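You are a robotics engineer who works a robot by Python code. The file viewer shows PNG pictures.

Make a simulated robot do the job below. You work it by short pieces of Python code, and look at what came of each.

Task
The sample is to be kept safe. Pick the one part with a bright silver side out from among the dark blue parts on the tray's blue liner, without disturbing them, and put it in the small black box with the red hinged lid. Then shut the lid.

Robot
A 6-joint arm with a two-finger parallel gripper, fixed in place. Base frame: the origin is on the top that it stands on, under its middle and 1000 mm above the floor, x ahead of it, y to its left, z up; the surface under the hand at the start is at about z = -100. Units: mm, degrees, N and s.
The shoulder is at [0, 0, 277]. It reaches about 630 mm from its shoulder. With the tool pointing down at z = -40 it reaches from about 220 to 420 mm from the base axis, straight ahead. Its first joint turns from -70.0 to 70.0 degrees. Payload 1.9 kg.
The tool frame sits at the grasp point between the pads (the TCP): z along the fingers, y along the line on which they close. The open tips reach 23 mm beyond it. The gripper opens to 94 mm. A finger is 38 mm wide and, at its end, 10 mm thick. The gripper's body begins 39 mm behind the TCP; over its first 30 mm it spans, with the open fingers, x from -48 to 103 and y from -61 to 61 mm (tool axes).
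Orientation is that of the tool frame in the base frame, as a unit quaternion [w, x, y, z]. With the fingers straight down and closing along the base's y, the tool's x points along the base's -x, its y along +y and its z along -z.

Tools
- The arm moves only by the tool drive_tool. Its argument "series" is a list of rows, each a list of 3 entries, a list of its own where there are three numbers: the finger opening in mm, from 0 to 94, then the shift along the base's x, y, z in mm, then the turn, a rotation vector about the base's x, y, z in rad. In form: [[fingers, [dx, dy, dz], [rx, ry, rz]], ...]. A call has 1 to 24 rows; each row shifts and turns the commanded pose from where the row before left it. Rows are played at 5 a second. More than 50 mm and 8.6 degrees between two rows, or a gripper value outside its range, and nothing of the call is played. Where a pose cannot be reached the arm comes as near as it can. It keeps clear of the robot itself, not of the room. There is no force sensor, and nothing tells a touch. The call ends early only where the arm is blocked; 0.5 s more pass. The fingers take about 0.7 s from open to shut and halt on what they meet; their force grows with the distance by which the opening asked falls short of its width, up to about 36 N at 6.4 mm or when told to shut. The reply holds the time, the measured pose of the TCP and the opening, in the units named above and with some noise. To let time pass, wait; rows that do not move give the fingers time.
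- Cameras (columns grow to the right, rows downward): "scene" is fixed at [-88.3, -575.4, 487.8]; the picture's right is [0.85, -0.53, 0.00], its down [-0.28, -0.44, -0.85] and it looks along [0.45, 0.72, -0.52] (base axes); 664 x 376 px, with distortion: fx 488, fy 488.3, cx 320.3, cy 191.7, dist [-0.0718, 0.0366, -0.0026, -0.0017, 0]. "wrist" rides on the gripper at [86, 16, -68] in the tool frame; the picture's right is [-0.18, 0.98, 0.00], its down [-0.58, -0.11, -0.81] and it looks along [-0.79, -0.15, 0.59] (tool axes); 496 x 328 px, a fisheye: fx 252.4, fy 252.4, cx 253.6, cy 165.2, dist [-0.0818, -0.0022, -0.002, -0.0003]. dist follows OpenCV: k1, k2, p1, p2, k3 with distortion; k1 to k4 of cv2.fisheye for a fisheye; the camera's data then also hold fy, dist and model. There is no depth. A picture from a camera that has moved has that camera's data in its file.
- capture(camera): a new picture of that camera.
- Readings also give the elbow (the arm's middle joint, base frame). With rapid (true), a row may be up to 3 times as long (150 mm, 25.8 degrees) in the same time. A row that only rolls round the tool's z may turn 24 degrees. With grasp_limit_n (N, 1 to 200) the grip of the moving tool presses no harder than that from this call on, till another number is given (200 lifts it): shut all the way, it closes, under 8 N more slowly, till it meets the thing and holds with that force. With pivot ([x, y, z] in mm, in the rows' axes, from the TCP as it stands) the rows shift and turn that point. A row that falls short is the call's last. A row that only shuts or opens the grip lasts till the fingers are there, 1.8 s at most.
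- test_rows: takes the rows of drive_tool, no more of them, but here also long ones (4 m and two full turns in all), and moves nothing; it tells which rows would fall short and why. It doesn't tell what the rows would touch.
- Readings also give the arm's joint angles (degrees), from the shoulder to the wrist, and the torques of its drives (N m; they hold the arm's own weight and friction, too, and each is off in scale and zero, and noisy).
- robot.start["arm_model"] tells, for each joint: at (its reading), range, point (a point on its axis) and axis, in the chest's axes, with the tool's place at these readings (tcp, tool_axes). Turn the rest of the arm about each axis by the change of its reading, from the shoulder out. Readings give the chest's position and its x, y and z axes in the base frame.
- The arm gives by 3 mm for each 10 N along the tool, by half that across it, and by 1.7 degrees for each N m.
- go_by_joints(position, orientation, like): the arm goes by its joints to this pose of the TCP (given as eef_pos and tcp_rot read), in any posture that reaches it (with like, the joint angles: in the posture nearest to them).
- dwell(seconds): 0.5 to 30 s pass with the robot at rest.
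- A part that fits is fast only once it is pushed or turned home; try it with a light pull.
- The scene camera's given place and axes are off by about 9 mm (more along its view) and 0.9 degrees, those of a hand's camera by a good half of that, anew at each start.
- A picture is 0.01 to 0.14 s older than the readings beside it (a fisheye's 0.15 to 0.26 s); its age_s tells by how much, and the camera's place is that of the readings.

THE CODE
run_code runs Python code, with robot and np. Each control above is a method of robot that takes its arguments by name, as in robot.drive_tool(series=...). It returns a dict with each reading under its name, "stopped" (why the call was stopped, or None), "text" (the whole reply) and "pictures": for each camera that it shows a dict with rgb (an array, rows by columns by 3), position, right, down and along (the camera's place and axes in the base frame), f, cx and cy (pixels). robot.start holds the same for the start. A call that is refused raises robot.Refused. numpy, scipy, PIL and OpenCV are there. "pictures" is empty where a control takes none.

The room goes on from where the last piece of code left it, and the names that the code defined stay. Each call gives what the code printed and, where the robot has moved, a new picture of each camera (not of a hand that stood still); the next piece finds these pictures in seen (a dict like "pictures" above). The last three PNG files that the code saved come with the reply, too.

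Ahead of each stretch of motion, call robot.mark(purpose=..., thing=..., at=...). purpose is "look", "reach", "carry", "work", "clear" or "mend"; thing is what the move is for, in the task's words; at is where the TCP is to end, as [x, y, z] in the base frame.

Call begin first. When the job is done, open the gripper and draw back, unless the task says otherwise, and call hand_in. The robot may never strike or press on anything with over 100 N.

Request:
begin()

```text
The code runs in /workdir/runs/start0.
time_s: 0.0
eef_pos: [259.3, -35.9, 222.7]
tcp_rot: [0.0, 0.0, 1.0, 0.0]
opening: 94.2
joint angles: [7.9, 17.6, 0.0, 117.7, -13.8, 52.1, -21.6]
joint torques: [-0.35, -7.47, -0.04, -1.23, 0.02, 0.02, 0.07]
elbow: [98.2, -14.8, 516.4]
chest position: [0.1, 0.7, 276.0]
chest axes: [[1.0, -0.0002, 0.0], [0.0002, 1.0, 0.0], [0.0, 0.0, 1.0]]
at 0 s; pictures: scene, wrist
```

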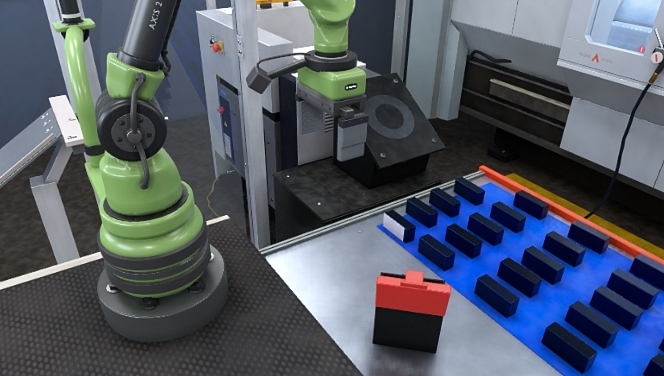

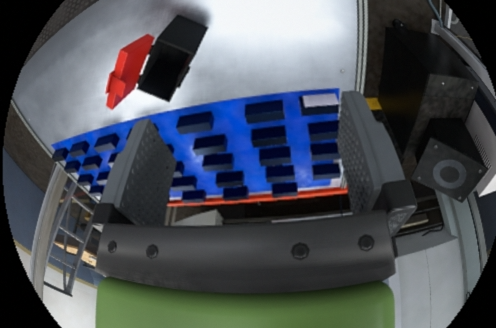

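```python
from PIL import Image
import cv2, os
print(robot.start.keys())
for k,v in robot.start.items():
    if k not in('pictures',): print(k, v)
for c,p in robot.start['pictures'].items():
    print(c,{k:(v if k!='rgb' else v.shape) for k,v in p.items()})
S0=robot.start['pictures']['scene'];W0=robot.start['pictures']['wrist']
def crop(p,x0,y0,x1,y1,s,name):
    im=Image.fromarray(p['rgb'][y0:y1,x0:x1]).resize(((x1-x0)*s,(y1-y0)*s),Image.BICUBIC); im.save(name)
crop(S0,340,160,540,376,5,'a.png')
crop(W0,80,0,400,220,4,'b.png')
```

```text
dict_keys(['stopped', 'text', 'time_s', 'eef_pos', 'tcp_rot', 'opening', 'joint angles', 'joint torques', 'elbow', 'chest position', 'chest axes', 'pictures', 'arm_model'])
stopped None
text time_s: 0.0
eef_pos: [259.3, -35.9, 222.7]
tcp_rot: [0.0, 0.0, 1.0, 0.0]
opening: 94.2
joint angles: [7.9, 17.6, 0.0, 117.7, -13.8, 52.1, -21.6]
joint torques: [-0.35, -7.47, -0.04, -1.23, 0.02, 0.02, 0.07]
elbow: [98.2, -14.8, 516.4]
chest position: [0.1, 0.7, 276.0]
chest axes: [[1.0, -0.0002, 0.0], [0.0002, 1.0, 0.0], [0.0, 0.0, 1.0]]
time_s 0.0
eef_pos [259.3, -35.9, 222.7]
tcp_rot [0.0, 0.0, 1.0, 0.0]
opening 94.2
joint angles [7.9, 17.6, 0.0, 117.7, -13.8, 52.1, -21.6]
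joint torques [-0.35, -7.47, -0.04, -1.23, 0.02, 0.02, 0.07]
elbow [98.2, -14.8, 516.4]
chest position [0.1, 0.7, 276.0]
chest axes [[1.0, -0.0002, 0.0], [0.0002, 1.0, 0.0], [0.0, 0.0, 1.0]]
arm_model {'at': [7.89, 17.55, 0.0, 117.73, -13.78, 52.09, -21.56], 'range': [[-68.0, 68.0], [-84.0, 118.0], [0.0, 0.0], [2.0, 147.0], [-164.0, 164.0], [-164.0, 164.0], [-172.0, 172.0]], 'point': [[0.0, 0.0, -107.0], [0.0, 0.0, 0.0], [23.1, -3.2, 73.7], [99.9, -13.9, 238.3], [162.2, -22.5, 209.4], [258.1, -35.8, 111.6], [258.1, -35.8, 51.6]], 'axis': [[0.0, 0.0, -1.0], [0.1373, 0.9905, 0.0], [0.0, 0.0, 0.0], [0.1373, 0.9905, 0.0], [0.6969, -0.0966, -0.7106], [0.3189, 0.8048, -0.5006], [0.0003, -0.0006, -1.0]], 'slides': [False, False, False, False, False, False, False], 'tcp': [258.2, -35.9, -55.4], 'tool_axes': [[-1.0, 0.0006, -0.0003], [0.0006, 1.0, -0.0006], [0.0003, -0.0006, -1.0]]}
scene {'position': array([ -88.3, -575.4,  487.8]), 'right': array([ 0.8458, -0.5334,  0.    ]), 'down': array([-0.2791, -0.4426, -0.8522]), 'along': array([ 0.4546,  0.7208, -0.5233]), 'f': 488.0, 'cx': 320.3, 'cy': 191.7, 'fy': 488.3, 'dist': array([-0.0718,  0.0366, -0.0026, -0.0017,  0.    ]), 'model': 'radial', 'age_s': 0.104, 'rgb': (376, 664, 3)}
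wrist {'position': array([173.1, -19.2, 288.9]), 'right': array([ 1.846e-01,  9.828e-01, -7.000e-04]), 'down': array([ 0.5815, -0.1086,  0.8063]), 'along': array([ 0.7924, -0.1494, -0.5915]), 'f': 252.4, 'cx': 253.6, 'cy': 165.2, 'fy': 252.4, 'dist': array([-0.0818, -0.0022, -0.002 , -0.0003]), 'model': 'fisheye', 'age_s': 0.184, 'rgb': (328, 496, 3)}
at 0 s; pictures: a.png, b.png
```

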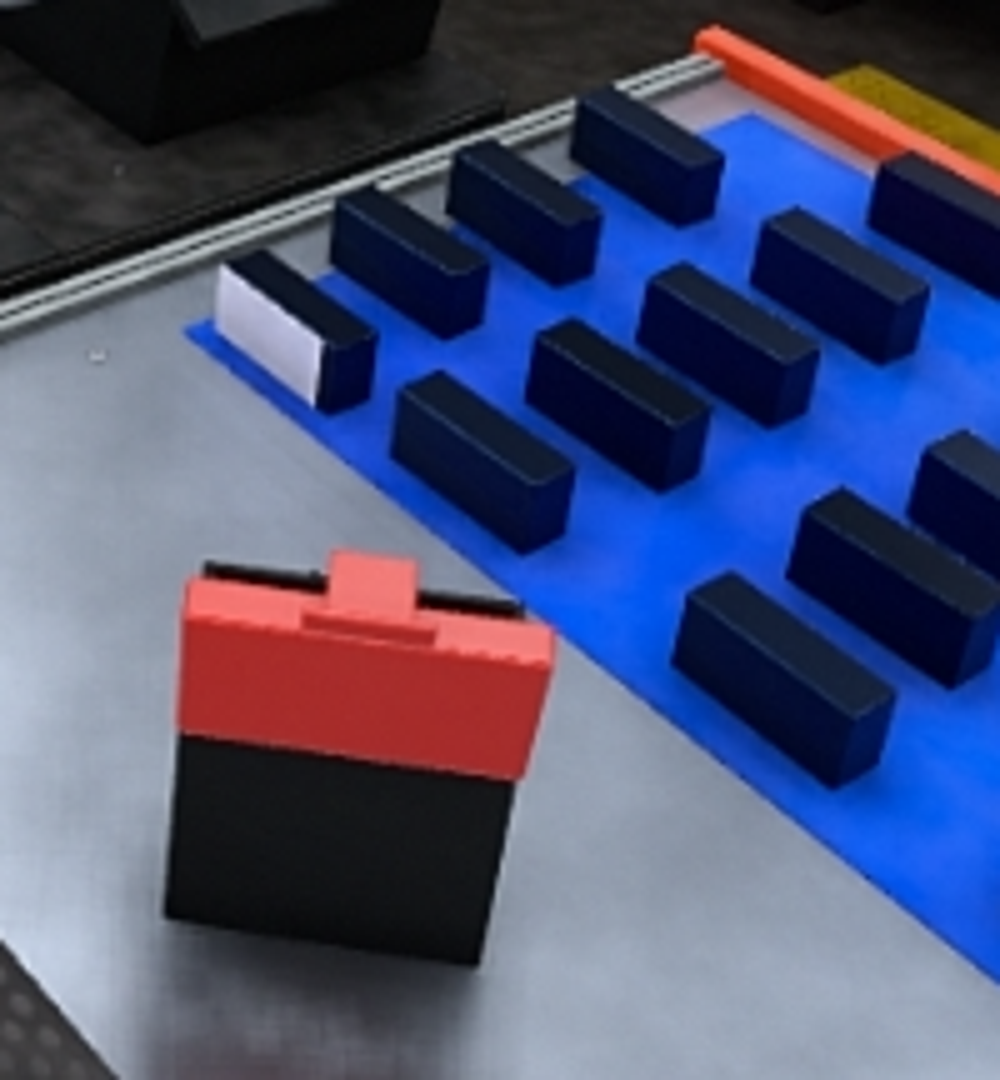

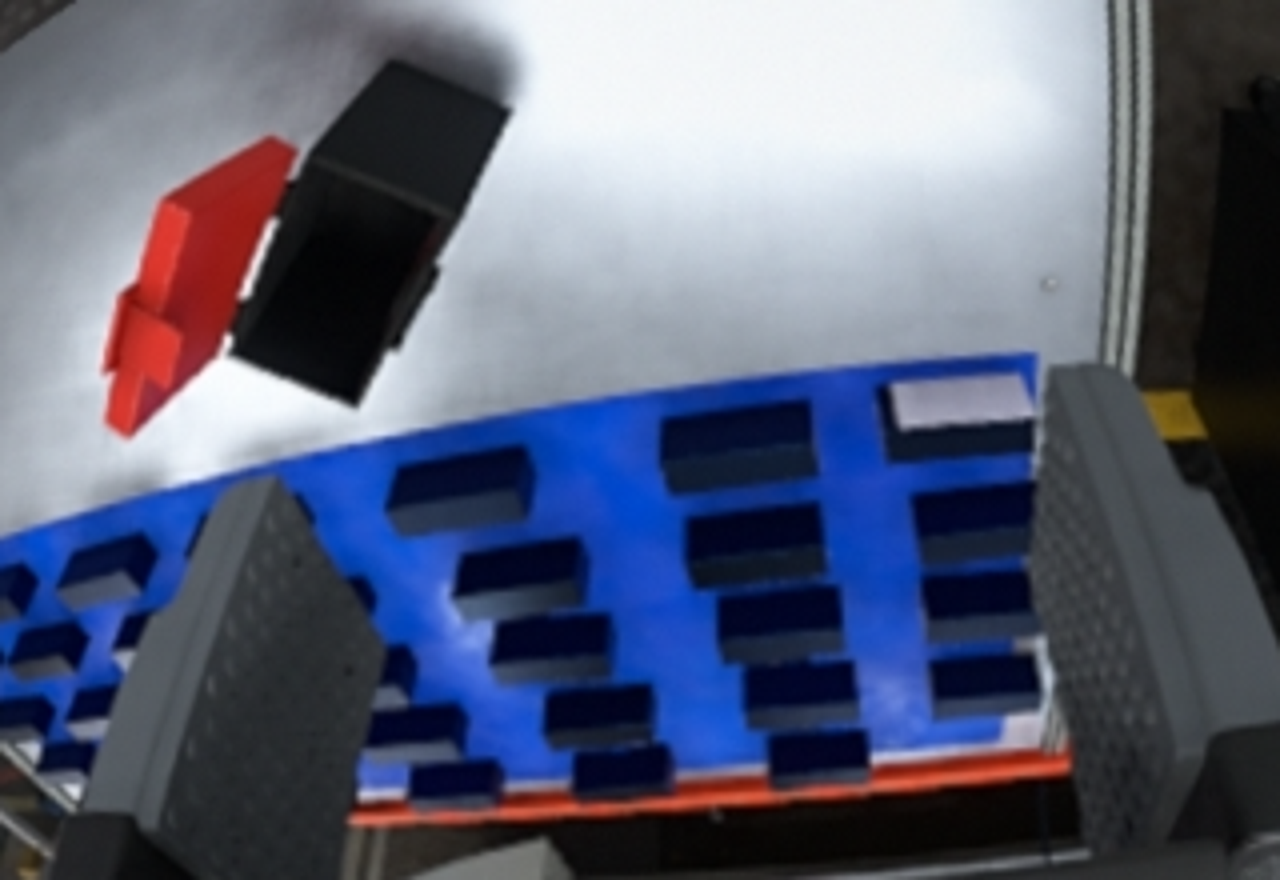

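```python
def avg(cam,n=6):
    ps=[robot.capture(camera=cam)['pictures'][cam] for i in range(n)]
    p=dict(ps[-1]); p['rgb']=np.mean([q['rgb'].astype(float) for q in ps],0).round().astype(np.uint8)
    for k in('position','right','down','along'): p[k]=np.mean([q[k] for q in ps],0)
    return p
def KM(p): return np.array([[p['f'],0,p['cx']],[0,p['fy'],p['cy']],[0,0,1.]])
def RM(p): return np.array([p['right'],p['down'],p['along']])
def ray(p,u,v):
    pt=np.array([[[u,v]]],float)
    if p['model']=='fisheye': x=cv2.fisheye.undistortPoints(pt,KM(p),np.array(p['dist'],float))[0,0]
    else: x=cv2.undistortPoints(pt,KM(p),np.array(p['dist'],float))[0,0]
    d=RM(p).T@np.array([x[0],x[1],1]); return d/np.linalg.norm(d)
def proj(p,P):
    P=np.atleast_2d(np.array(P,float)); c=(RM(p)@(P-p['position']).T).T
    if p['model']=='fisheye':
        r=np.hypot(c[:,0],c[:,1]); th=np.arctan2(r,c[:,2]); k=p['dist']
        td=th*(1+k[0]*th**2+k[1]*th**4+k[2]*th**6+k[3]*th**8)
        return np.c_[p['cx']+p['f']*td*c[:,0]/r,p['cy']+p['fy']*td*c[:,1]/r]
    return cv2.projectPoints(c,np.zeros(3),np.zeros(3),KM(p),np.array(p['dist'],float))[0][:,0]
def onz(p,u,v,z):
    d=ray(p,u,v); return p['position']+d*(z-p['position'][2])/d[2]
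def tri(obs):
    A=np.zeros((3,3));b=np.zeros(3)
    for p,u,v in obs:
        d=ray(p,u,v);M=np.eye(3)-np.outer(d,d);A+=M;b+=M@p['position']
    X=np.linalg.solve(A,b)
    return X.round(1),[round(float(np.linalg.norm(np.cross(X-p['position'],ray(p,u,v)))),1) for p,u,v in obs]
S0=avg('scene');W0=avg('wrist')
def crop(p,x0,y0,x1,y1,s,name,gam=1.0,pts=None,lines=None,grid=10):
    a=(255*(p['rgb'][y0:y1,x0:x1]/255.)**gam).astype(np.uint8)
    im=cv2.resize(a,((x1-x0)*s,(y1-y0)*s),interpolation=cv2.INTER_CUBIC)
    f=lambda q:(int(round((q[0]-x0+.5)*s)),int(round((q[1]-y0+.5)*s)))
    if grid:
        for x in range((x0+grid-1)//grid*grid,x1,grid):
            X=f((x,0))[0];cv2.line(im,(X,0),(X,8),(255,255,0),1);cv2.putText(im,str(x),(X-12,20),0,.38,(255,255,0),1)
        for y in range((y0+grid-1)//grid*grid,y1,grid):
            Y=f((0,y))[1];cv2.line(im,(0,Y),(8,Y),(255,255,0),1);cv2.putText(im,str(y),(10,Y+4),0,.38,(255,255,0),1)
    if pts is not None:
        for q in pts: cv2.circle(im,f(q),3,(0,255,0),1)
    if lines is not None:
        for a_,b_ in lines: cv2.line(im,f(a_),f(b_),(0,255,0),1)
    Image.fromarray(im).save(name)
crop(S0,360,255,470,365,9,'a.png',0.6)
crop(W0,95,5,225,120,8,'b.png',0.5)
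crop(S0,370,190,470,280,10,'c.png',0.6)
print(W0['position'],W0['right'],W0['down'])
```

```text
[173.1 -19.2 288.9] [ 1.846e-01  9.828e-01 -7.000e-04] [ 0.5815 -0.1086  0.8063]
at 0 s; pictures: a.png, b.png, c.png
```

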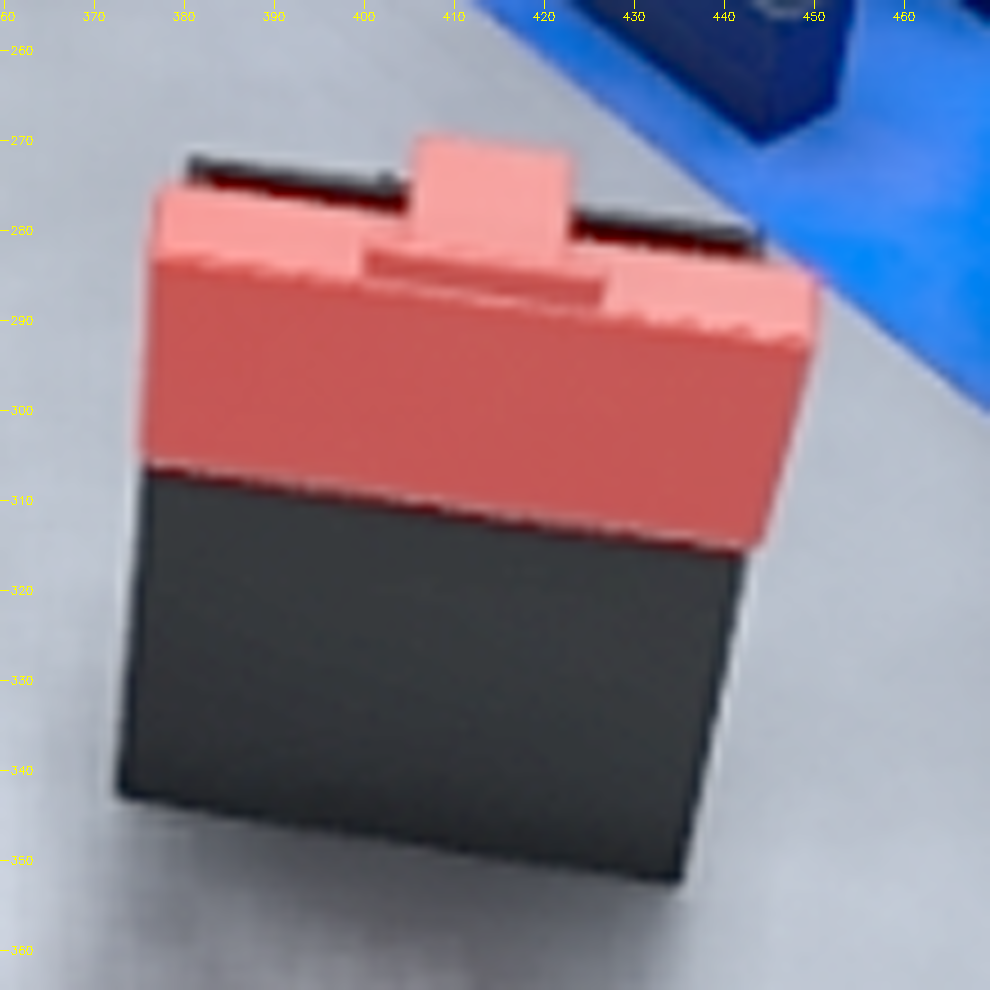

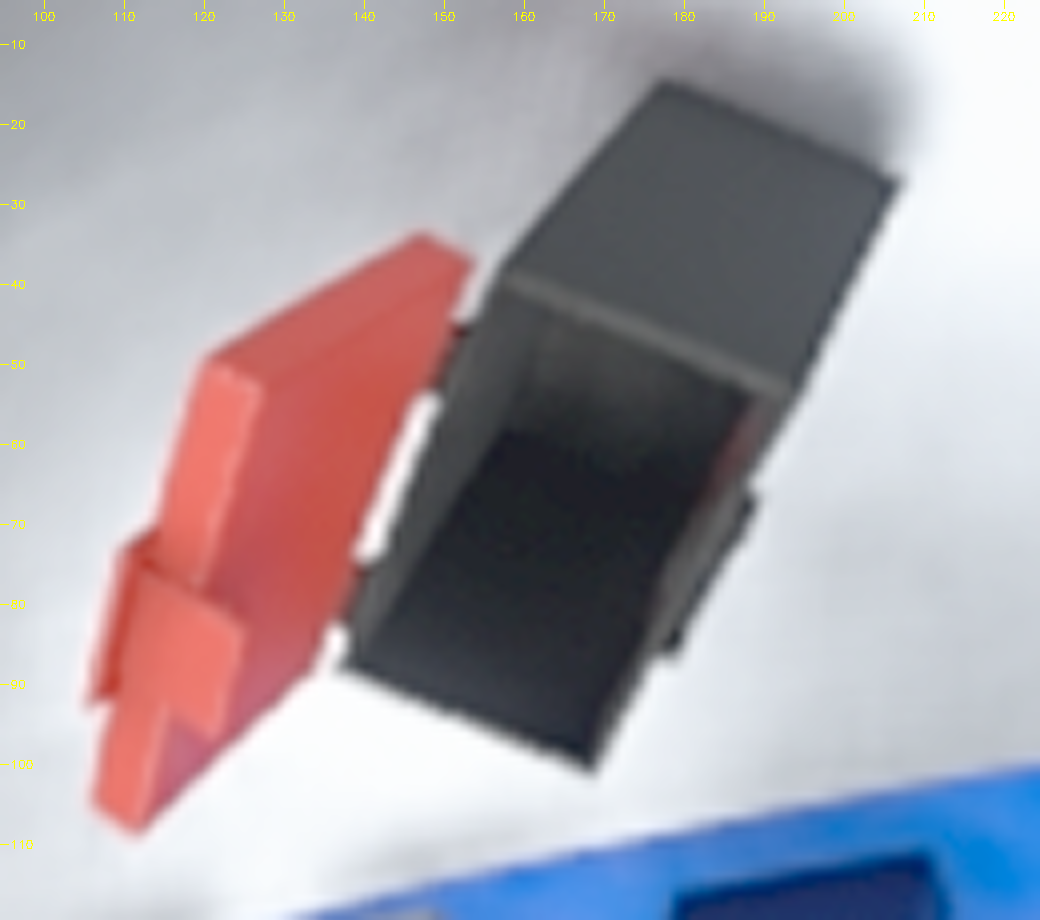

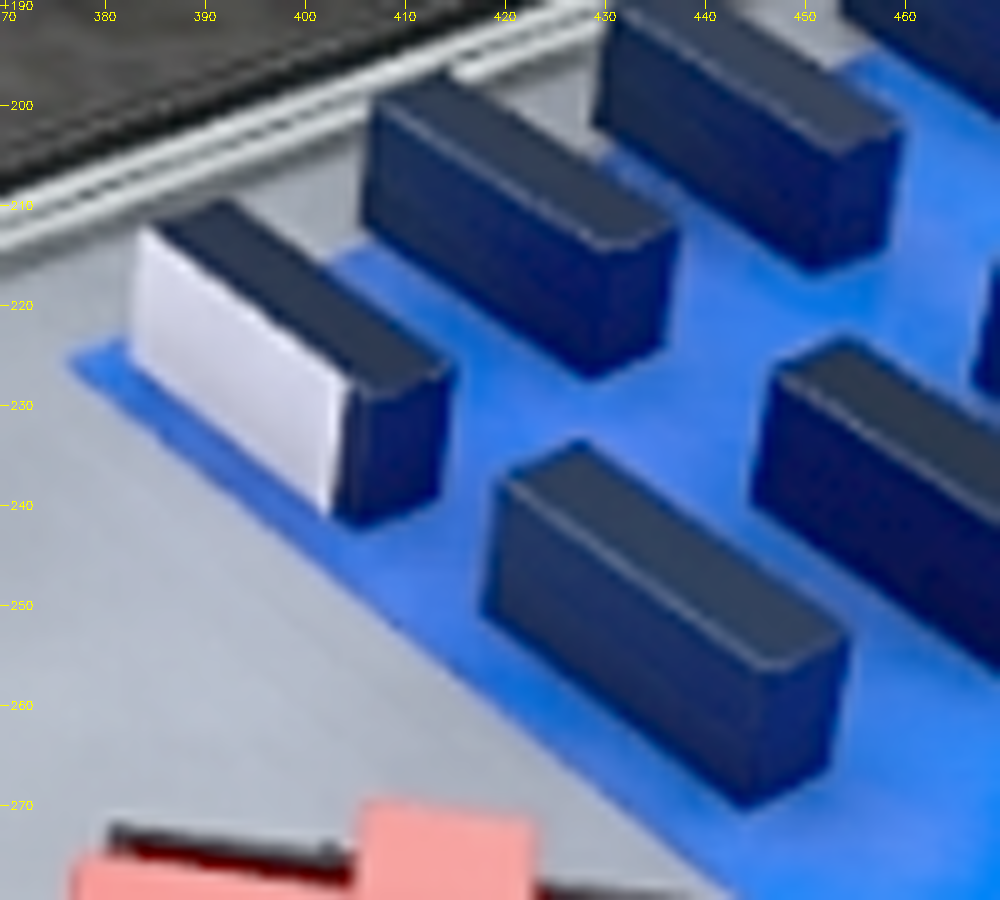

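```python
crop(W0,235,75,355,165,9,'a.png',0.6)
P={
'box bot back near':((372.7,342.7),(177.5,14.3)),
'box top front near':((380.7,271.8),(194,53.5)),
'box top front far':((444.5,280),(169,101.3)),
'lid tip inner near':((377.2,275),(127,52.5)),
'lid tip outer near':((376.3,283),(120.2,49)),
'lid tip inner far':((450.7,284.7),(111.8,108.8)),
'lid tip outer far':((449.7,293),(106,104.8)),
'lid base outer near':((375.2,306),(147.3,33.3)),
'latch near':((405.8,269.4),(125,83)),
'latch far':((423.3,271.3),(122,97)),
'liner corner':((376,225.7),(339,88)),
}
for k,(s,w) in P.items(): print(k,tri([(S0,*s),(W0,*w)]))
```

```text
box bot back near (array([ 269.7, -169.7, -123.2]), [2.5, 2.5])
box top front near (array([ 310.7, -128.8,  -21.1]), [4.2, 4.2])
box top front far (array([ 382.5, -197.8,  -19.8]), [4.9, 4.9])
lid tip inner near (array([ 253.4, -185.9,   40.6]), [3.1, 3.1])
lid tip outer near (array([ 245.6, -195. ,   36.9]), [3.5, 3.5])
lid tip inner far (array([ 325.7, -255.1,   41.7]), [4.2, 4.2])
lid tip outer far (array([ 316.8, -263.5,   38.3]), [4.9, 4.9])
lid base outer near (array([ 256.9, -183.7,  -22.3]), [3.4, 3.4])
latch near (array([ 289.3, -204. ,   48.5]), [4.2, 4.2])
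latch far (array([ 307.6, -219.9,   48.7]), [4.7, 4.7])
liner corner (array([ 495.1,  106.2, -140.5]), [7.5, 7.5])
at 0 s; pictures: a.png
```

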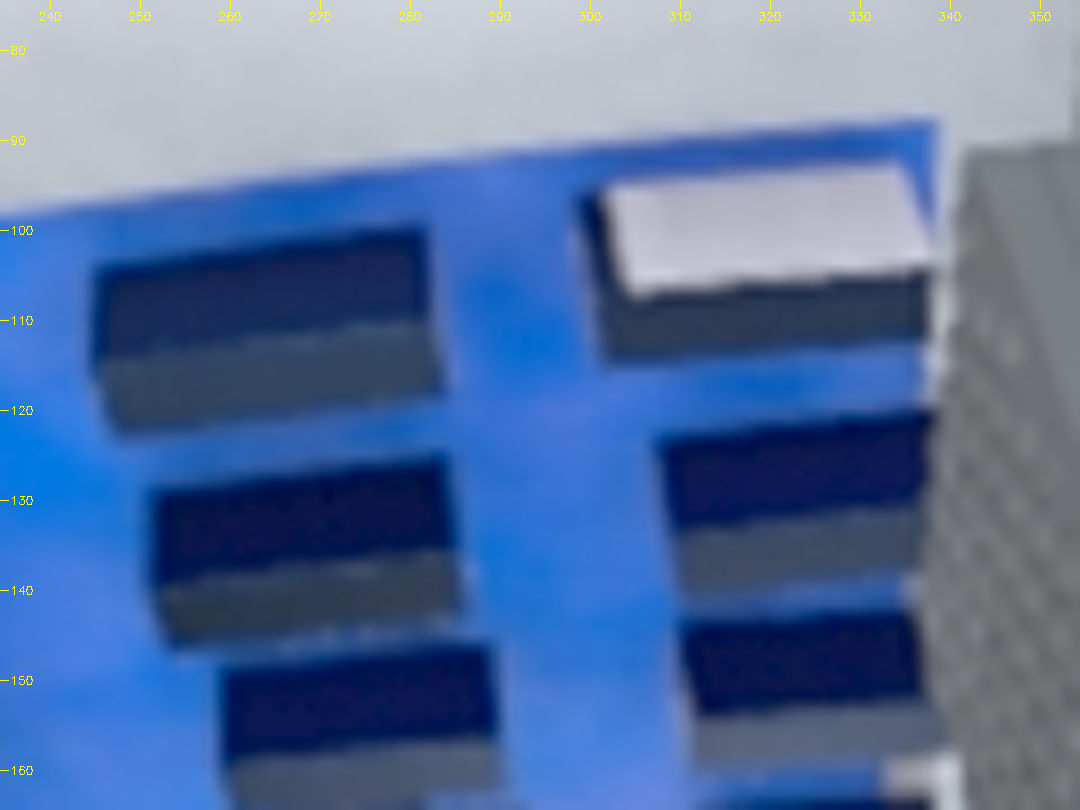

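```python
from scipy.spatial.transform import Rotation as Rot
def Rq(q): return Rot.from_quat([q[1],q[2],q[3],q[0]]).as_matrix()
T0=np.array(robot.start['eef_pos']);R0=Rq(robot.start['tcp_rot'])
def fpts(T,R,op):
    L=[]
    for sy in(-1,1):
        for x in(-19,19):
            for y in(op/2,op/2+10):
                L.append(T+R@np.array([x,sy*y,23]))
    return np.array(L)
F=fpts(T0,R0,94.2)
crop(S0,280,50,400,180,8,'a.png',0.7,pts=proj(S0,np.r_[F,[T0]]))
crop(W0,60,70,440,300,3,'b.png',0.7,pts=proj(W0,F),grid=20)
c=np.array([[r*np.cos(a),r*np.sin(a),0] for a in np.linspace(0,6.28,40) for r in (90,)]+[[0,0,z] for z in (0,100,170,277)])
crop(S0,70,80,290,360,4,'c.png',0.7,pts=proj(S0,c),grid=20)
```

```text
at 0 s; pictures: a.png, b.png, c.png
```

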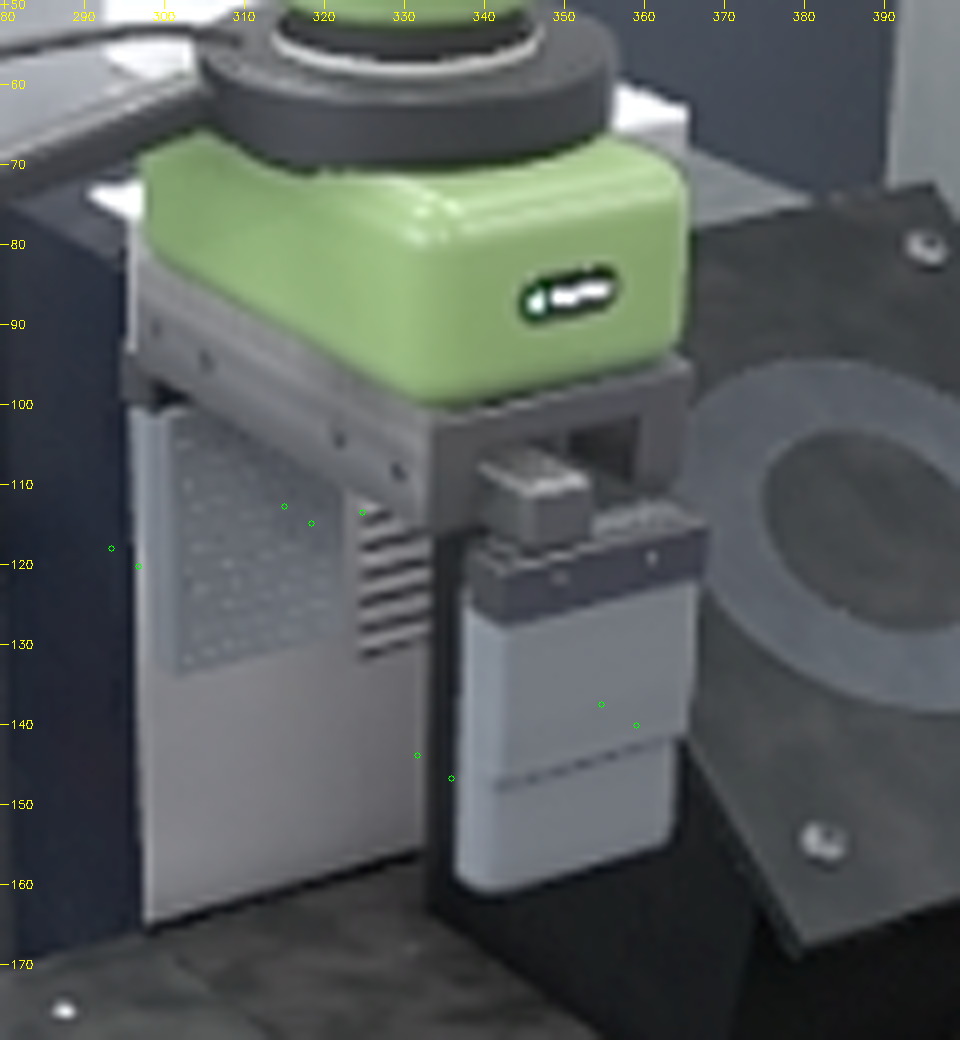

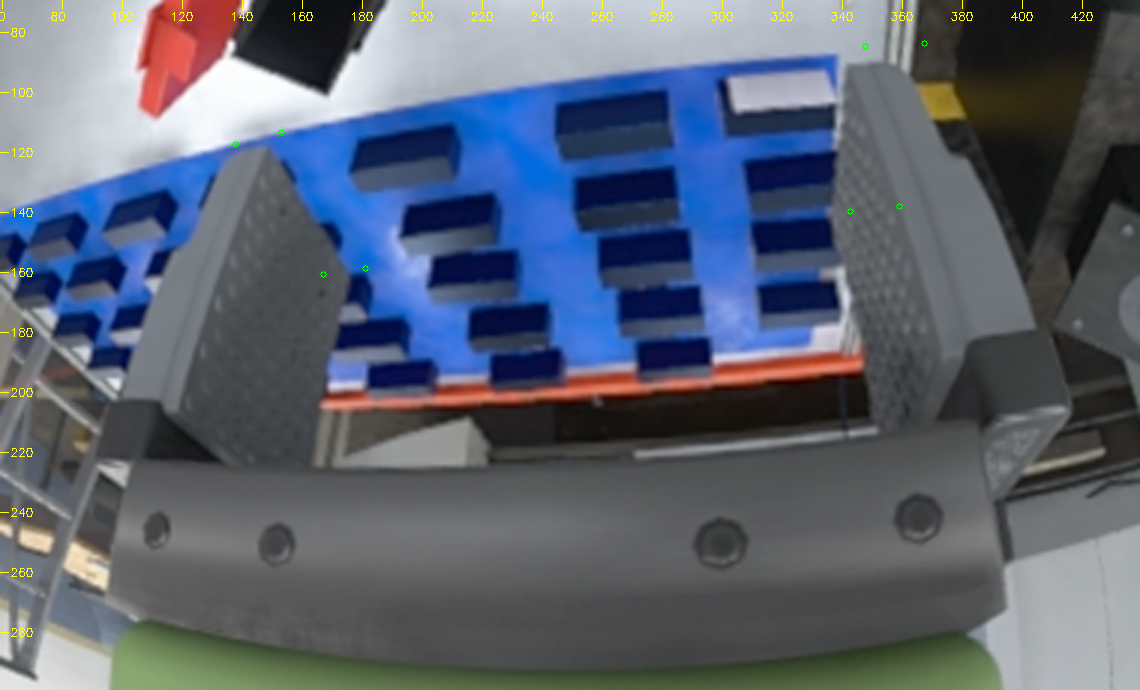

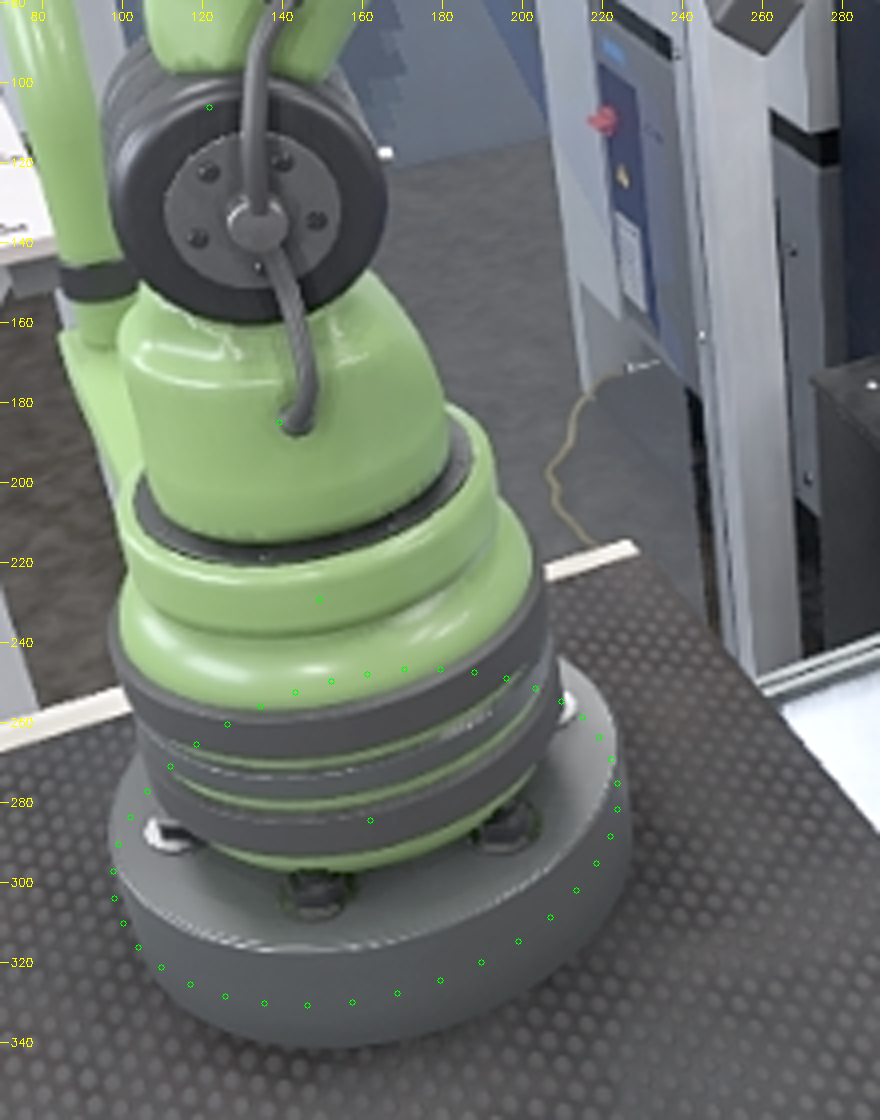

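```python
crop(S0,420,160,560,290,8,'a.png',0.6)
crop(W0,120,100,260,215,8,'b.png',0.6)
crop(S0,465,240,664,376,6,'c.png',0.6)
```

```text
at 0 s; pictures: a.png, b.png, c.png
```

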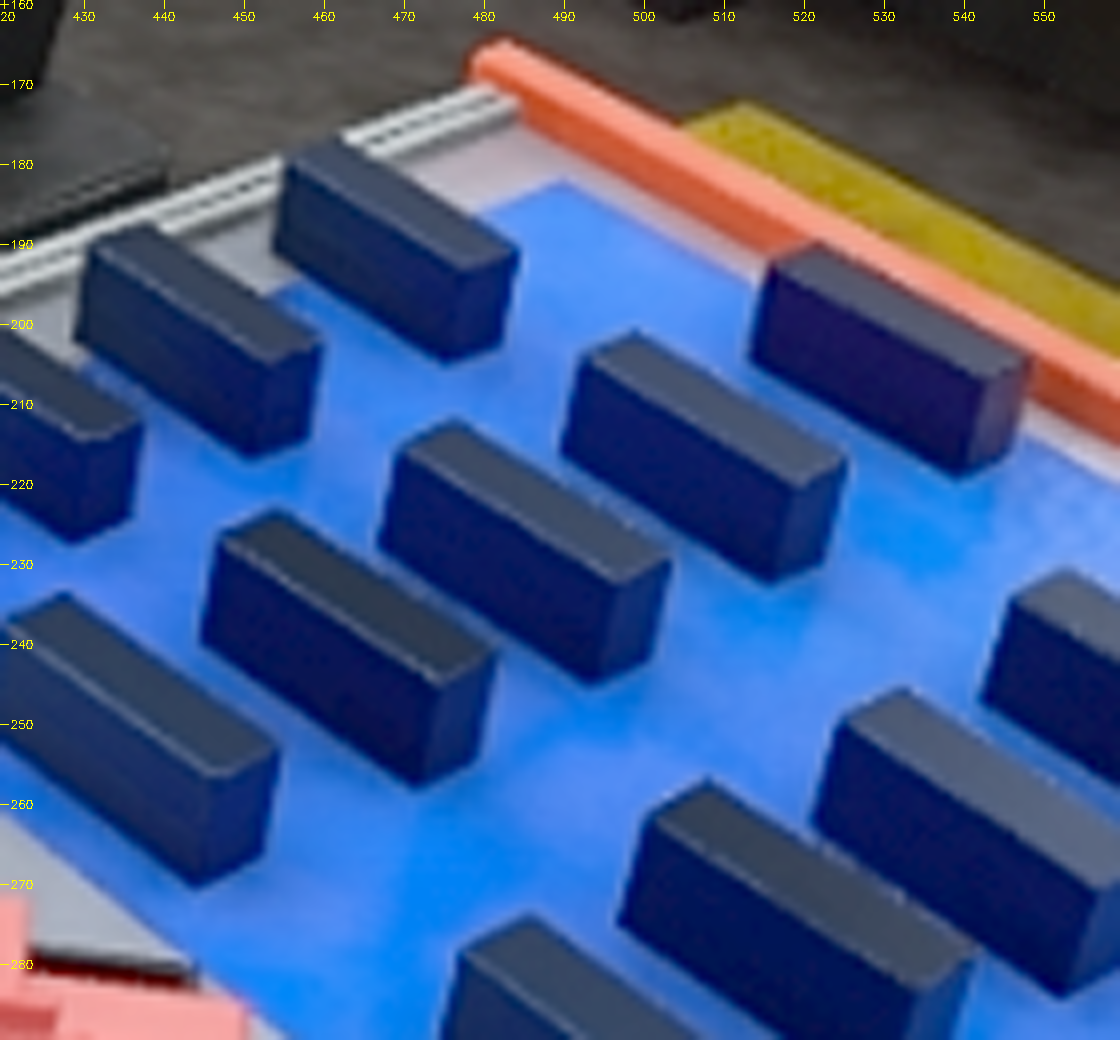

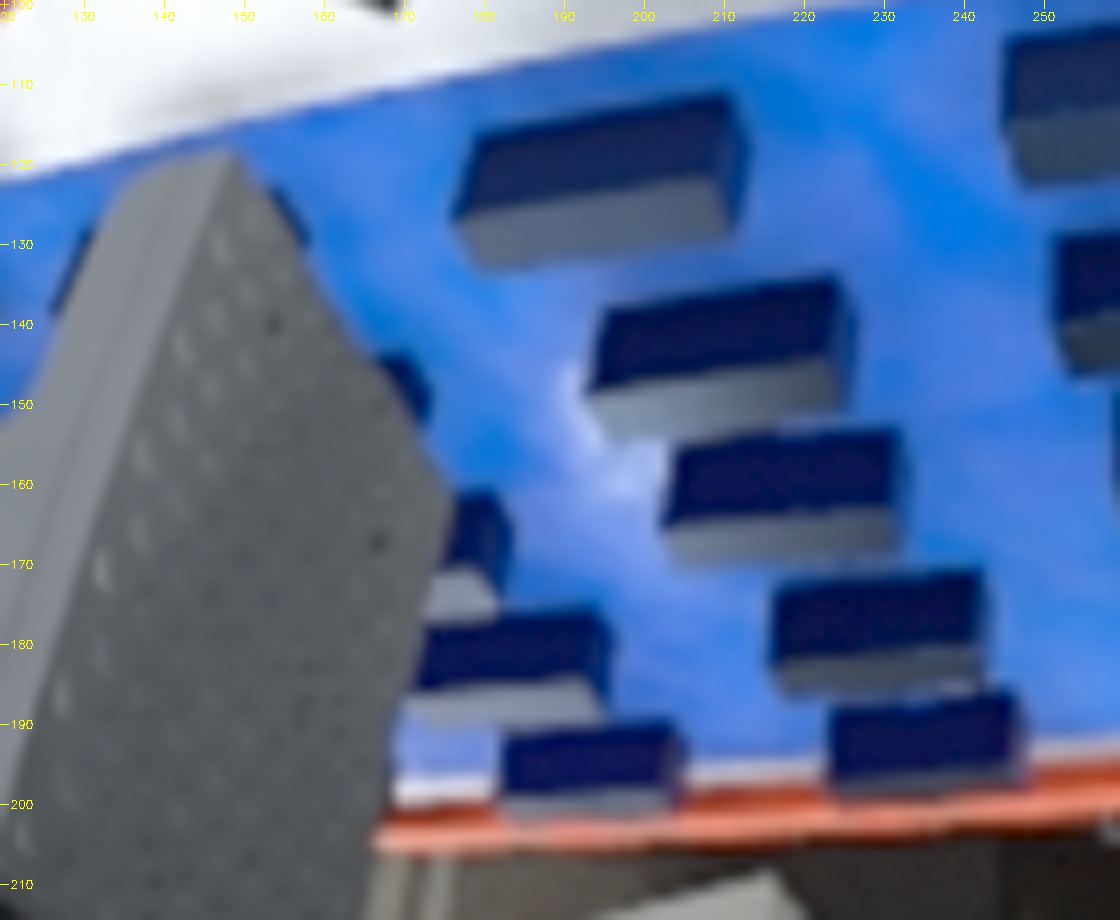

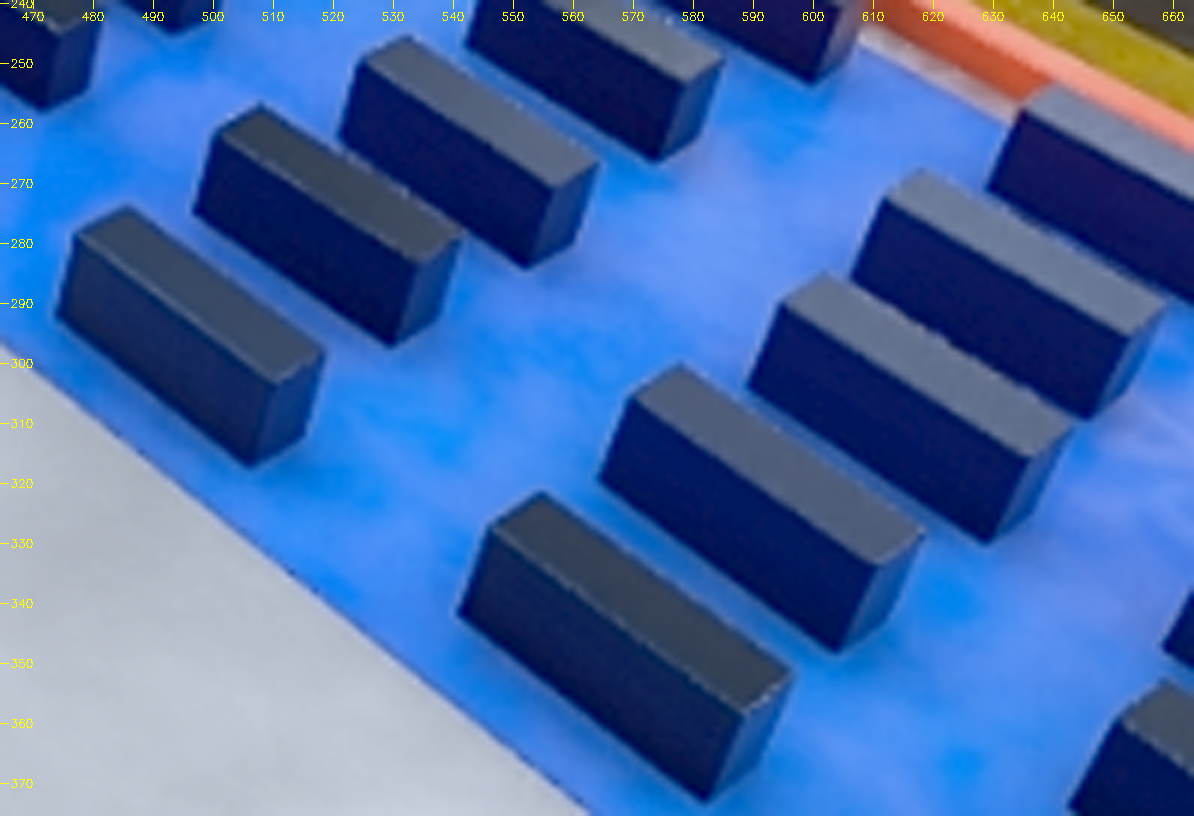

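```python
crop(W0,250,75,400,215,7,'a.png',0.6)
crop(S0,290,110,375,170,12,'b.png',0.8,grid=5)
crop(S0,90,230,240,350,7,'c.png',0.6)
```

```text
at 0 s; pictures: a.png, b.png, c.png
```

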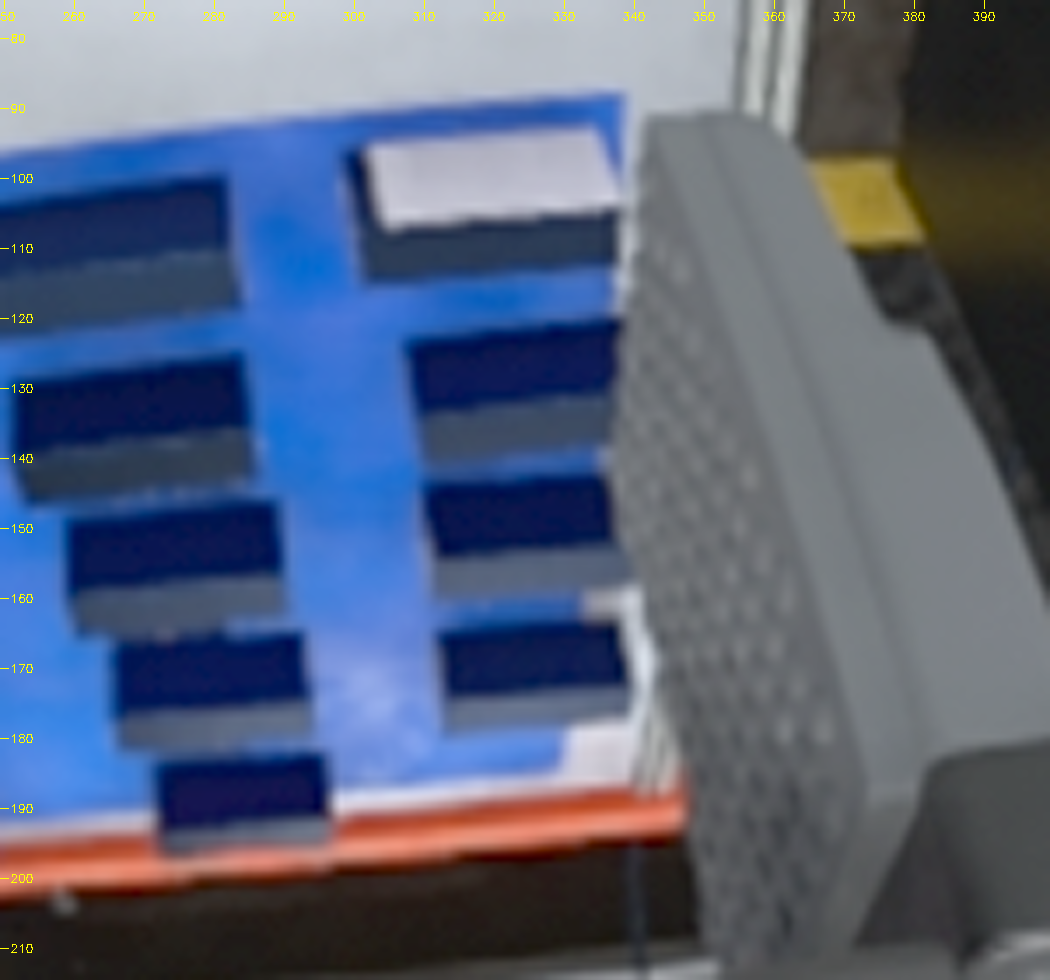

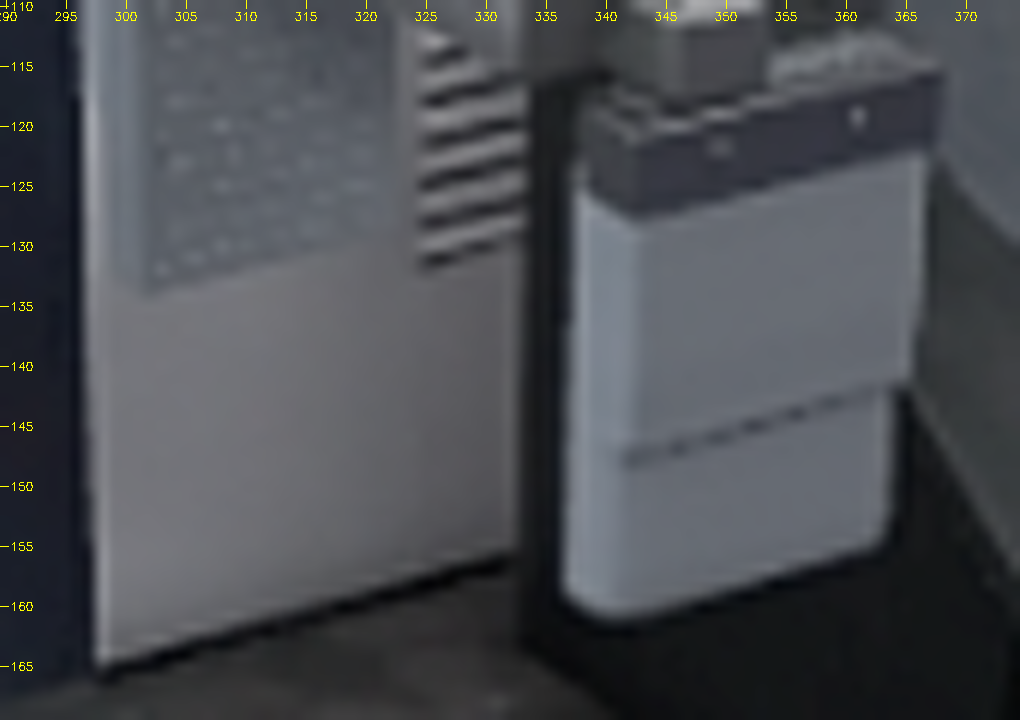

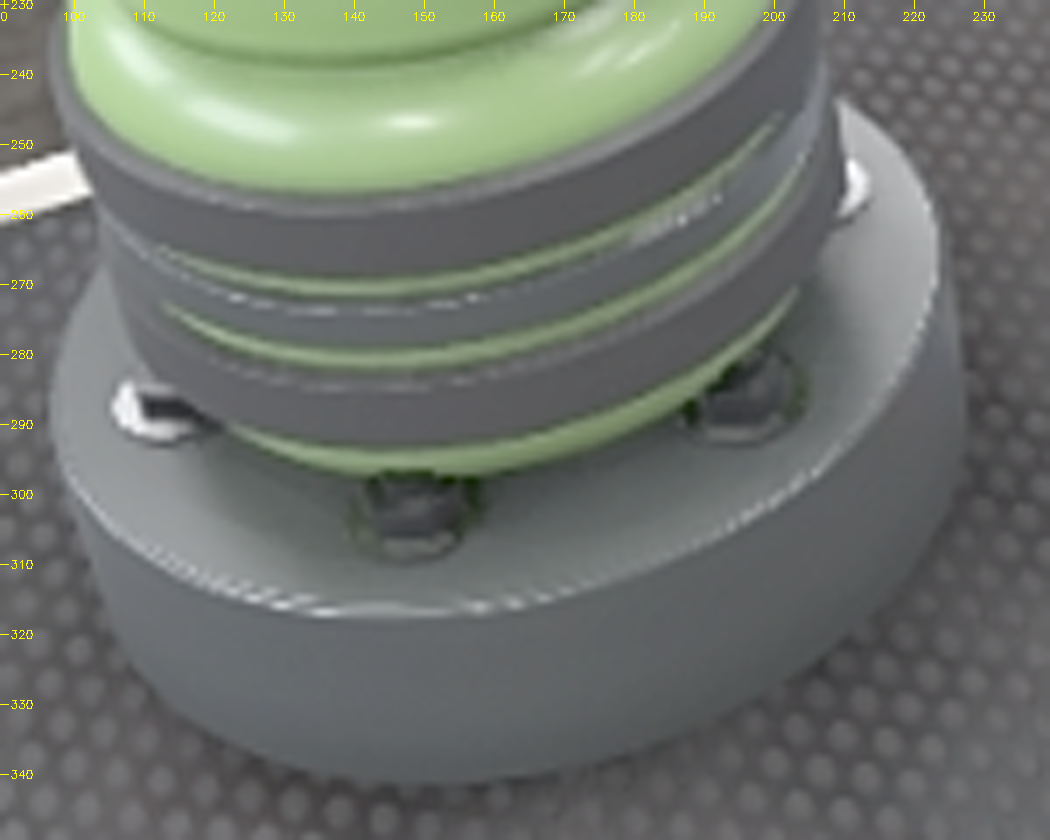

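```python
from scipy.optimize import least_squares
PO={ # part: list of (view,(sx,sy,top),(u,v))
'A':[('S0',(-1,-1,0),(405.6,242.5)),('S0',(1,-1,0),(413.3,239)),('S0',(1,-1,1),(415.2,225.6)),('S0',(1,1,1),(391.7,209)),('S0',(-1,1,1),(383.4,211.8)),('S0',(-1,1,0),(382.3,225.3)),('W0',(-1,-1,0),(298.3,95.8)),('W0',(1,-1,1),(301.7,115)),('W0',(-1,1,0),(334.5,92.2))],
'10':[('S0',(-1,-1,0),(428.5,227.7)),('S0',(1,-1,0),(436,224)),('S0',(1,-1,1),(437.7,211.7)),('S0',(-1,1,0),(405.3,211.3)),('S0',(-1,1,1),(406.5,198.8)),('W0',(-1,-1,0),(307.3,123.2)),('W0',(1,-1,1),(310.2,140.7))],
'20':[('S0',(-1,-1,0),(450.8,217.2)),('S0',(1,-1,1),(460,202.3)),('S0',(-1,1,0),(428.6,202)),('S0',(1,1,1),(438,187)),('W0',(-1,-1,0),(309.8,143.7)),('W0',(1,-1,1),(311.3,160.3))],
'30':[('S0',(-1,-1,0),(475.5,205.2)),('S0',(1,-1,1),(484.7,190.7)),('S0',(-1,1,0),(453.4,190.7)),('W0',(-1,-1,0),(312.2,164.4)),('W0',(1,-1,1),(313,179.7))],
}
def add4(n,s,w,keys=((-1,-1,0),(-1,1,0),(1,-1,1),(1,1,1)),wkeys=None):
    PO[n]=[('S0',k,q) for k,q in zip(keys,s)]+[('W0',k,q) for k,q in zip(wkeys or keys,w)]
add4('01',[(444.2,270.7),(417.4,250.7),(454.8,253),(427.5,233.3)],[(244.8,104),(281.8,99.4),(247,123),(284,118.5)])
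add4('11',[(471.5,258.2),(444.3,239.3),(481.9,241),(454,222.8)],[(250.8,128.8),(284,124.7),(253,146.8),(286,143)])
add4('21',[(493.5,245.3),(466.5,227.3),(503.7,229),(476.3,211.7)],[(258.8,149),(289.2,145.6),(260.3,165.3),(290.6,162.3)])
add4('31',[(515.8,232.7),(489.4,216),(525.7,216.6),(499,200.7)],[(265.4,167.3),(292.8,164.7),(266.3,182.2),(294.3,179.8)])
add4('41',[(539.3,219.7),(513,204),(548.8,204)],[(271.4,183.5),(296.2,182),(272,196.8)])
wk=((-1,-1,0),(-1,1,0),(-1,-1,1),(1,-1,1),(1,1,1))
add4('02',[(506.2,317.5),(473.6,292.2),(518.7,298.2),(485.7,273.5)],[(179,116),(210.5,110.7),(175.8,126.5),(180,133.5),(211,128.7)],wkeys=wk)
add4('12',[(529.7,297.7),(496.5,275),(541.7,279),(508,256.7)],[(194.7,138.2),(224.2,133.8),(192.6,148.3)],wkeys=wk)
add4('22',[(552.2,284.5),(520.8,262.3),(564.4,266.3),(532.3,245.3)],[(203.7,155.8),(231.7,152.7),(202,165.2)],wkeys=wk)
add4('32',[(573.7,266.8),(542,246.5),(585.2,249.3)],[(216.3,172.5),(242,170.3),(215.5,182.5)],wkeys=wk)
add4('03',[(582,373.5),(540.6,341.7),(596.8,351.3),(554.7,321.2)],[(154.5,123)],wkeys=((-1,1,0),))
BO=[('S0',(-1,-1,0),(372.6,342.8)),('S0',(1,-1,0),(435.3,352.8)),('S0',(-1,1,1),(380.6,271.6)),('S0',(1,1,1),(444.5,280)),
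('W0',(-1,-1,0),(177.5,14.3)),('W0',(-1,1,0),(207.3,26.7)),('W0',(-1,-1,1),(156.7,38.7)),('W0',(-1,1,1),(194.3,53.2)),('W0',(1,-1,1),(136.6,87.8)),('W0',(1,1,1),(169,101.3))]
FREE={k:[('S0',s),('W0',w)] for k,(s,w) in P.items() if k.startswith(('lid','latch','liner'))}
# tool points: view, tool coords, pixel, sigma
TO=[('S0',(19,47.1,23),(301.7,134.2),.7),('S0',(19,-47.1,23),(336.3,159),.8),('S0',(19,-57.1,23),(340.7,162),1),('S0',(-19,-57.1,23),(363.8,154.8),1),
('W0',(19,-47.1,23),(148.5,118),1.2),('W0',(-19,-47.1,23),(176,162),1.2),('W0',(19,47.1,23),(341.6,91),1.2),('W0',(-19,47.1,23),(336.6,143),2)]
CB=[(110,326),(120,334.5),(135,340),(150,341.5),(170,340),(190,333.5),(205,324.5),(218,312),(225,300)]
CT=[(100,299),(110,309),(125,314.7),(145,316.8),(165,315.3),(185,308.5),(200,300.5),(213,288.5),(221,276),(223.3,265),(220,254),(97,285)]
V={'S0':S0,'W0':W0}
def toolpose(p):
    # tool pose from the wrist picture's data
    Rt=RM(p).T@RcT; return p['position']-Rt@pc, Rt
RcT=(R0.T@RM(W0).T).T; pc=np.array([86,16,-68.])
print(R0.T@(W0['position']-T0))
TP={'S0':(T0,R0),'W0':(T0,R0)}
def corr(p,cs,cw):
    q=dict(p)
    if p['model']=='fisheye':
        Rc=RM(p).T; q['position']=p['position']+Rc@cw[:3]; Rn=Rc@Rot.from_rotvec(np.radians(cw[3:])).as_matrix()
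    else:
        Rc=RM(p).T; q['position']=p['position']+Rc@cs[:3]; Rn=Rc@Rot.from_rotvec(np.radians(cs[3:])).as_matrix()
    q['right'],q['down'],q['along']=Rn.T; return q
def cub(c,dims,z0,k):
    a=np.radians(c[2]);ex=np.array([np.cos(a),np.sin(a),0]);ey=np.array([-np.sin(a),np.cos(a),0])
    return np.array([c[0],c[1],z0+k[2]*dims[2]])+ex*k[0]*dims[0]/2+ey*k[1]*dims[1]/2
X0={'cs':np.zeros(6),'cw':np.zeros(6),'z0':np.array([-100.]),'pd':np.array([22,70,32.]),'box':np.array([320,-180,-43.]),'bd':np.array([95,55,95.]),'zb':np.array([-101.]),'circ':np.array([90,40.])}
for n,o in PO.items():
    q=onz(S0,*o[0][2],-100); X0['p'+n]=np.array([q[0]+10,q[1]+35,0])
for n,o in FREE.items(): X0['f'+n]=tri([(V[v],*q) for v,q in o])[0]
def resid(X,verbose=False):
    C={k:corr(p,X['cs'],X['cw']) for k,p in V.items()}
    for k in C:
        if 'v'+k in X: C[k]=corr(C[k],X['v'+k],X['v'+k])
    r=[X['cs']/np.array([5,5,8,.7,.7,.7]),X['cw']/np.array([3,3,4,.4,.4,.4]),(X['z0']-X['zb']-1)/1]
    for k in C:
        if 'v'+k in X: r.append(X['v'+k]/np.array([.4,.4,.4,.08,.08,.08]))
    def add(tag,e):
        r.append(e)
        if verbose and np.abs(e).max()>verbose: print(tag,e.round(1))
    for n,o in PO.items():
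        for v,k,q in o: add((n,v,k),(proj(C[v],cub(X['p'+n],X['pd'],X['z0'][0],k))[0]-q)/.5)
    for v,k,q in BO: add(('box',v,k),(proj(C[v],cub(X['box'],X['bd'],X['zb'][0],k))[0]-q)/.5)
    for n,o in FREE.items():
        for v,q in o: add((n,v),(proj(C[v],X['f'+n])[0]-q)/.6)
    for v,t,q,s in TO: add(('tool',v,t),(proj(C[v],TP[v][0]+TP[v][1]@np.array(t))[0]-q)/s)
    for q in CB: add('cb',np.array([np.linalg.norm(onz(C['S0'],*q,0)[:2])-X['circ'][0]])/2)
    for q in CT: add('ct',np.array([np.linalg.norm(onz(C['S0'],*q,X['circ'][1])[:2])-X['circ'][0]])/2)
    return np.concatenate(r)
def solve(X0):
    ks=list(X0);sz=np.cumsum([0]+[len(X0[k]) for k in ks])
    un=lambda x:{k:x[sz[i]:sz[i+1]] for i,k in enumerate(ks)}
    s=least_squares(lambda x:resid(un(x)),np.concatenate([X0[k] for k in ks]),loss='soft_l1',f_scale=2,x_scale='jac',max_nfev=30)
    sd=np.sqrt(np.diag(np.linalg.pinv(s.jac.T@s.jac)))
    print('rms',np.sqrt(np.mean(s.fun**2)));return un(s.x),un(sd)
X,SD=solve(X0)
for k in X: print(k,X[k].round(1),SD[k].round(1))
_=resid(X,2)
```

```text
[ 86.2  16.7 -66.2]
rms 0.5289827928198432
cs [ -3.8 -12.7  -3.1   0.6  -0.2  -0.4] [3.  1.8 2.1 0.1 0.3 0.1]
cw [ 4.1 -2.3 -2.1 -0.1 -0.2 -0.8] [0.7 0.5 0.8 0.2 0.3 0.2]
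z0 [-97.4] [1.9]
pd [21.9 73.3 32.9] [0.4 0.4 0.4]
box [ 319.4 -175.3  -43.7] [1.3 1.  0.4]
bd [97.6 57.5 98.9] [0.7 0.7 1.1]
zb [-99.] [1.8]
circ [87.4 45.9] [0.8 1.1]
pA [488.9  49.5   1.6] [2.7 1.9 0.7]
p10 [565.8  64.7   1.7] [3.3 2.2 1. ]
p20 [637.1  67.4  -2. ] [3.8 2.4 1. ]
p30 [722.2  73.2  -2.4] [4.5 2.7 1.4]
p01 [494.1 -57.5   1. ] [2.4 1.6 0.7]
p11 [566.  -59.1   1.4] [2.9 1.8 0.8]
p21 [ 6.363e+02 -5.370e+01  4.000e-01] [3.5 2.1 0.9]
p31 [ 7.126e+02 -4.920e+01 -6.000e-01] [4.1 2.3 1. ]
p41 [797.8 -44.4  -1.7] [4.9 2.7 1.4]
p02 [ 497.9 -203.6   -0. ] [2.3 1.6 0.7]
p12 [ 571.4 -193.5    1.4] [2.8 1.8 0.8]
p22 [ 638.6 -194.1   -1.8] [3.2 2.  0.9]
p32 [ 7.173e+02 -1.848e+02 -6.000e-01] [3.9 2.3 1.2]
p03 [ 503.7 -343.5    0.6] [2.4 1.8 0.8]
flid tip inner near [ 249.9 -175.1   57.5] [1.1 0.9 1.3]
flid tip outer near [ 242.5 -184.1   53.6] [1.1 1.  1.3]
flid tip inner far [ 322.  -243.7   56.9] [1.4 1.2 1.4]
flid tip outer far [ 313.4 -252.1   53.4] [1.4 1.2 1.4]
flid base outer near [ 253.  -174.2   -2.9] [1.2 1.  1.6]
flatch near [ 285.2 -193.    64.5] [1.2 1.  1.3]
flatch far [ 303.4 -208.8   64.3] [1.2 1.1 1.3]
fliner corner [ 467.8   95.2 -100.3] [3.6 2.8 3.4]
('box', 'W0', (-1, -1, 1)) [ 0.2 -2. ]
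at 0 s; pictures: none, as the robot has not moved
```

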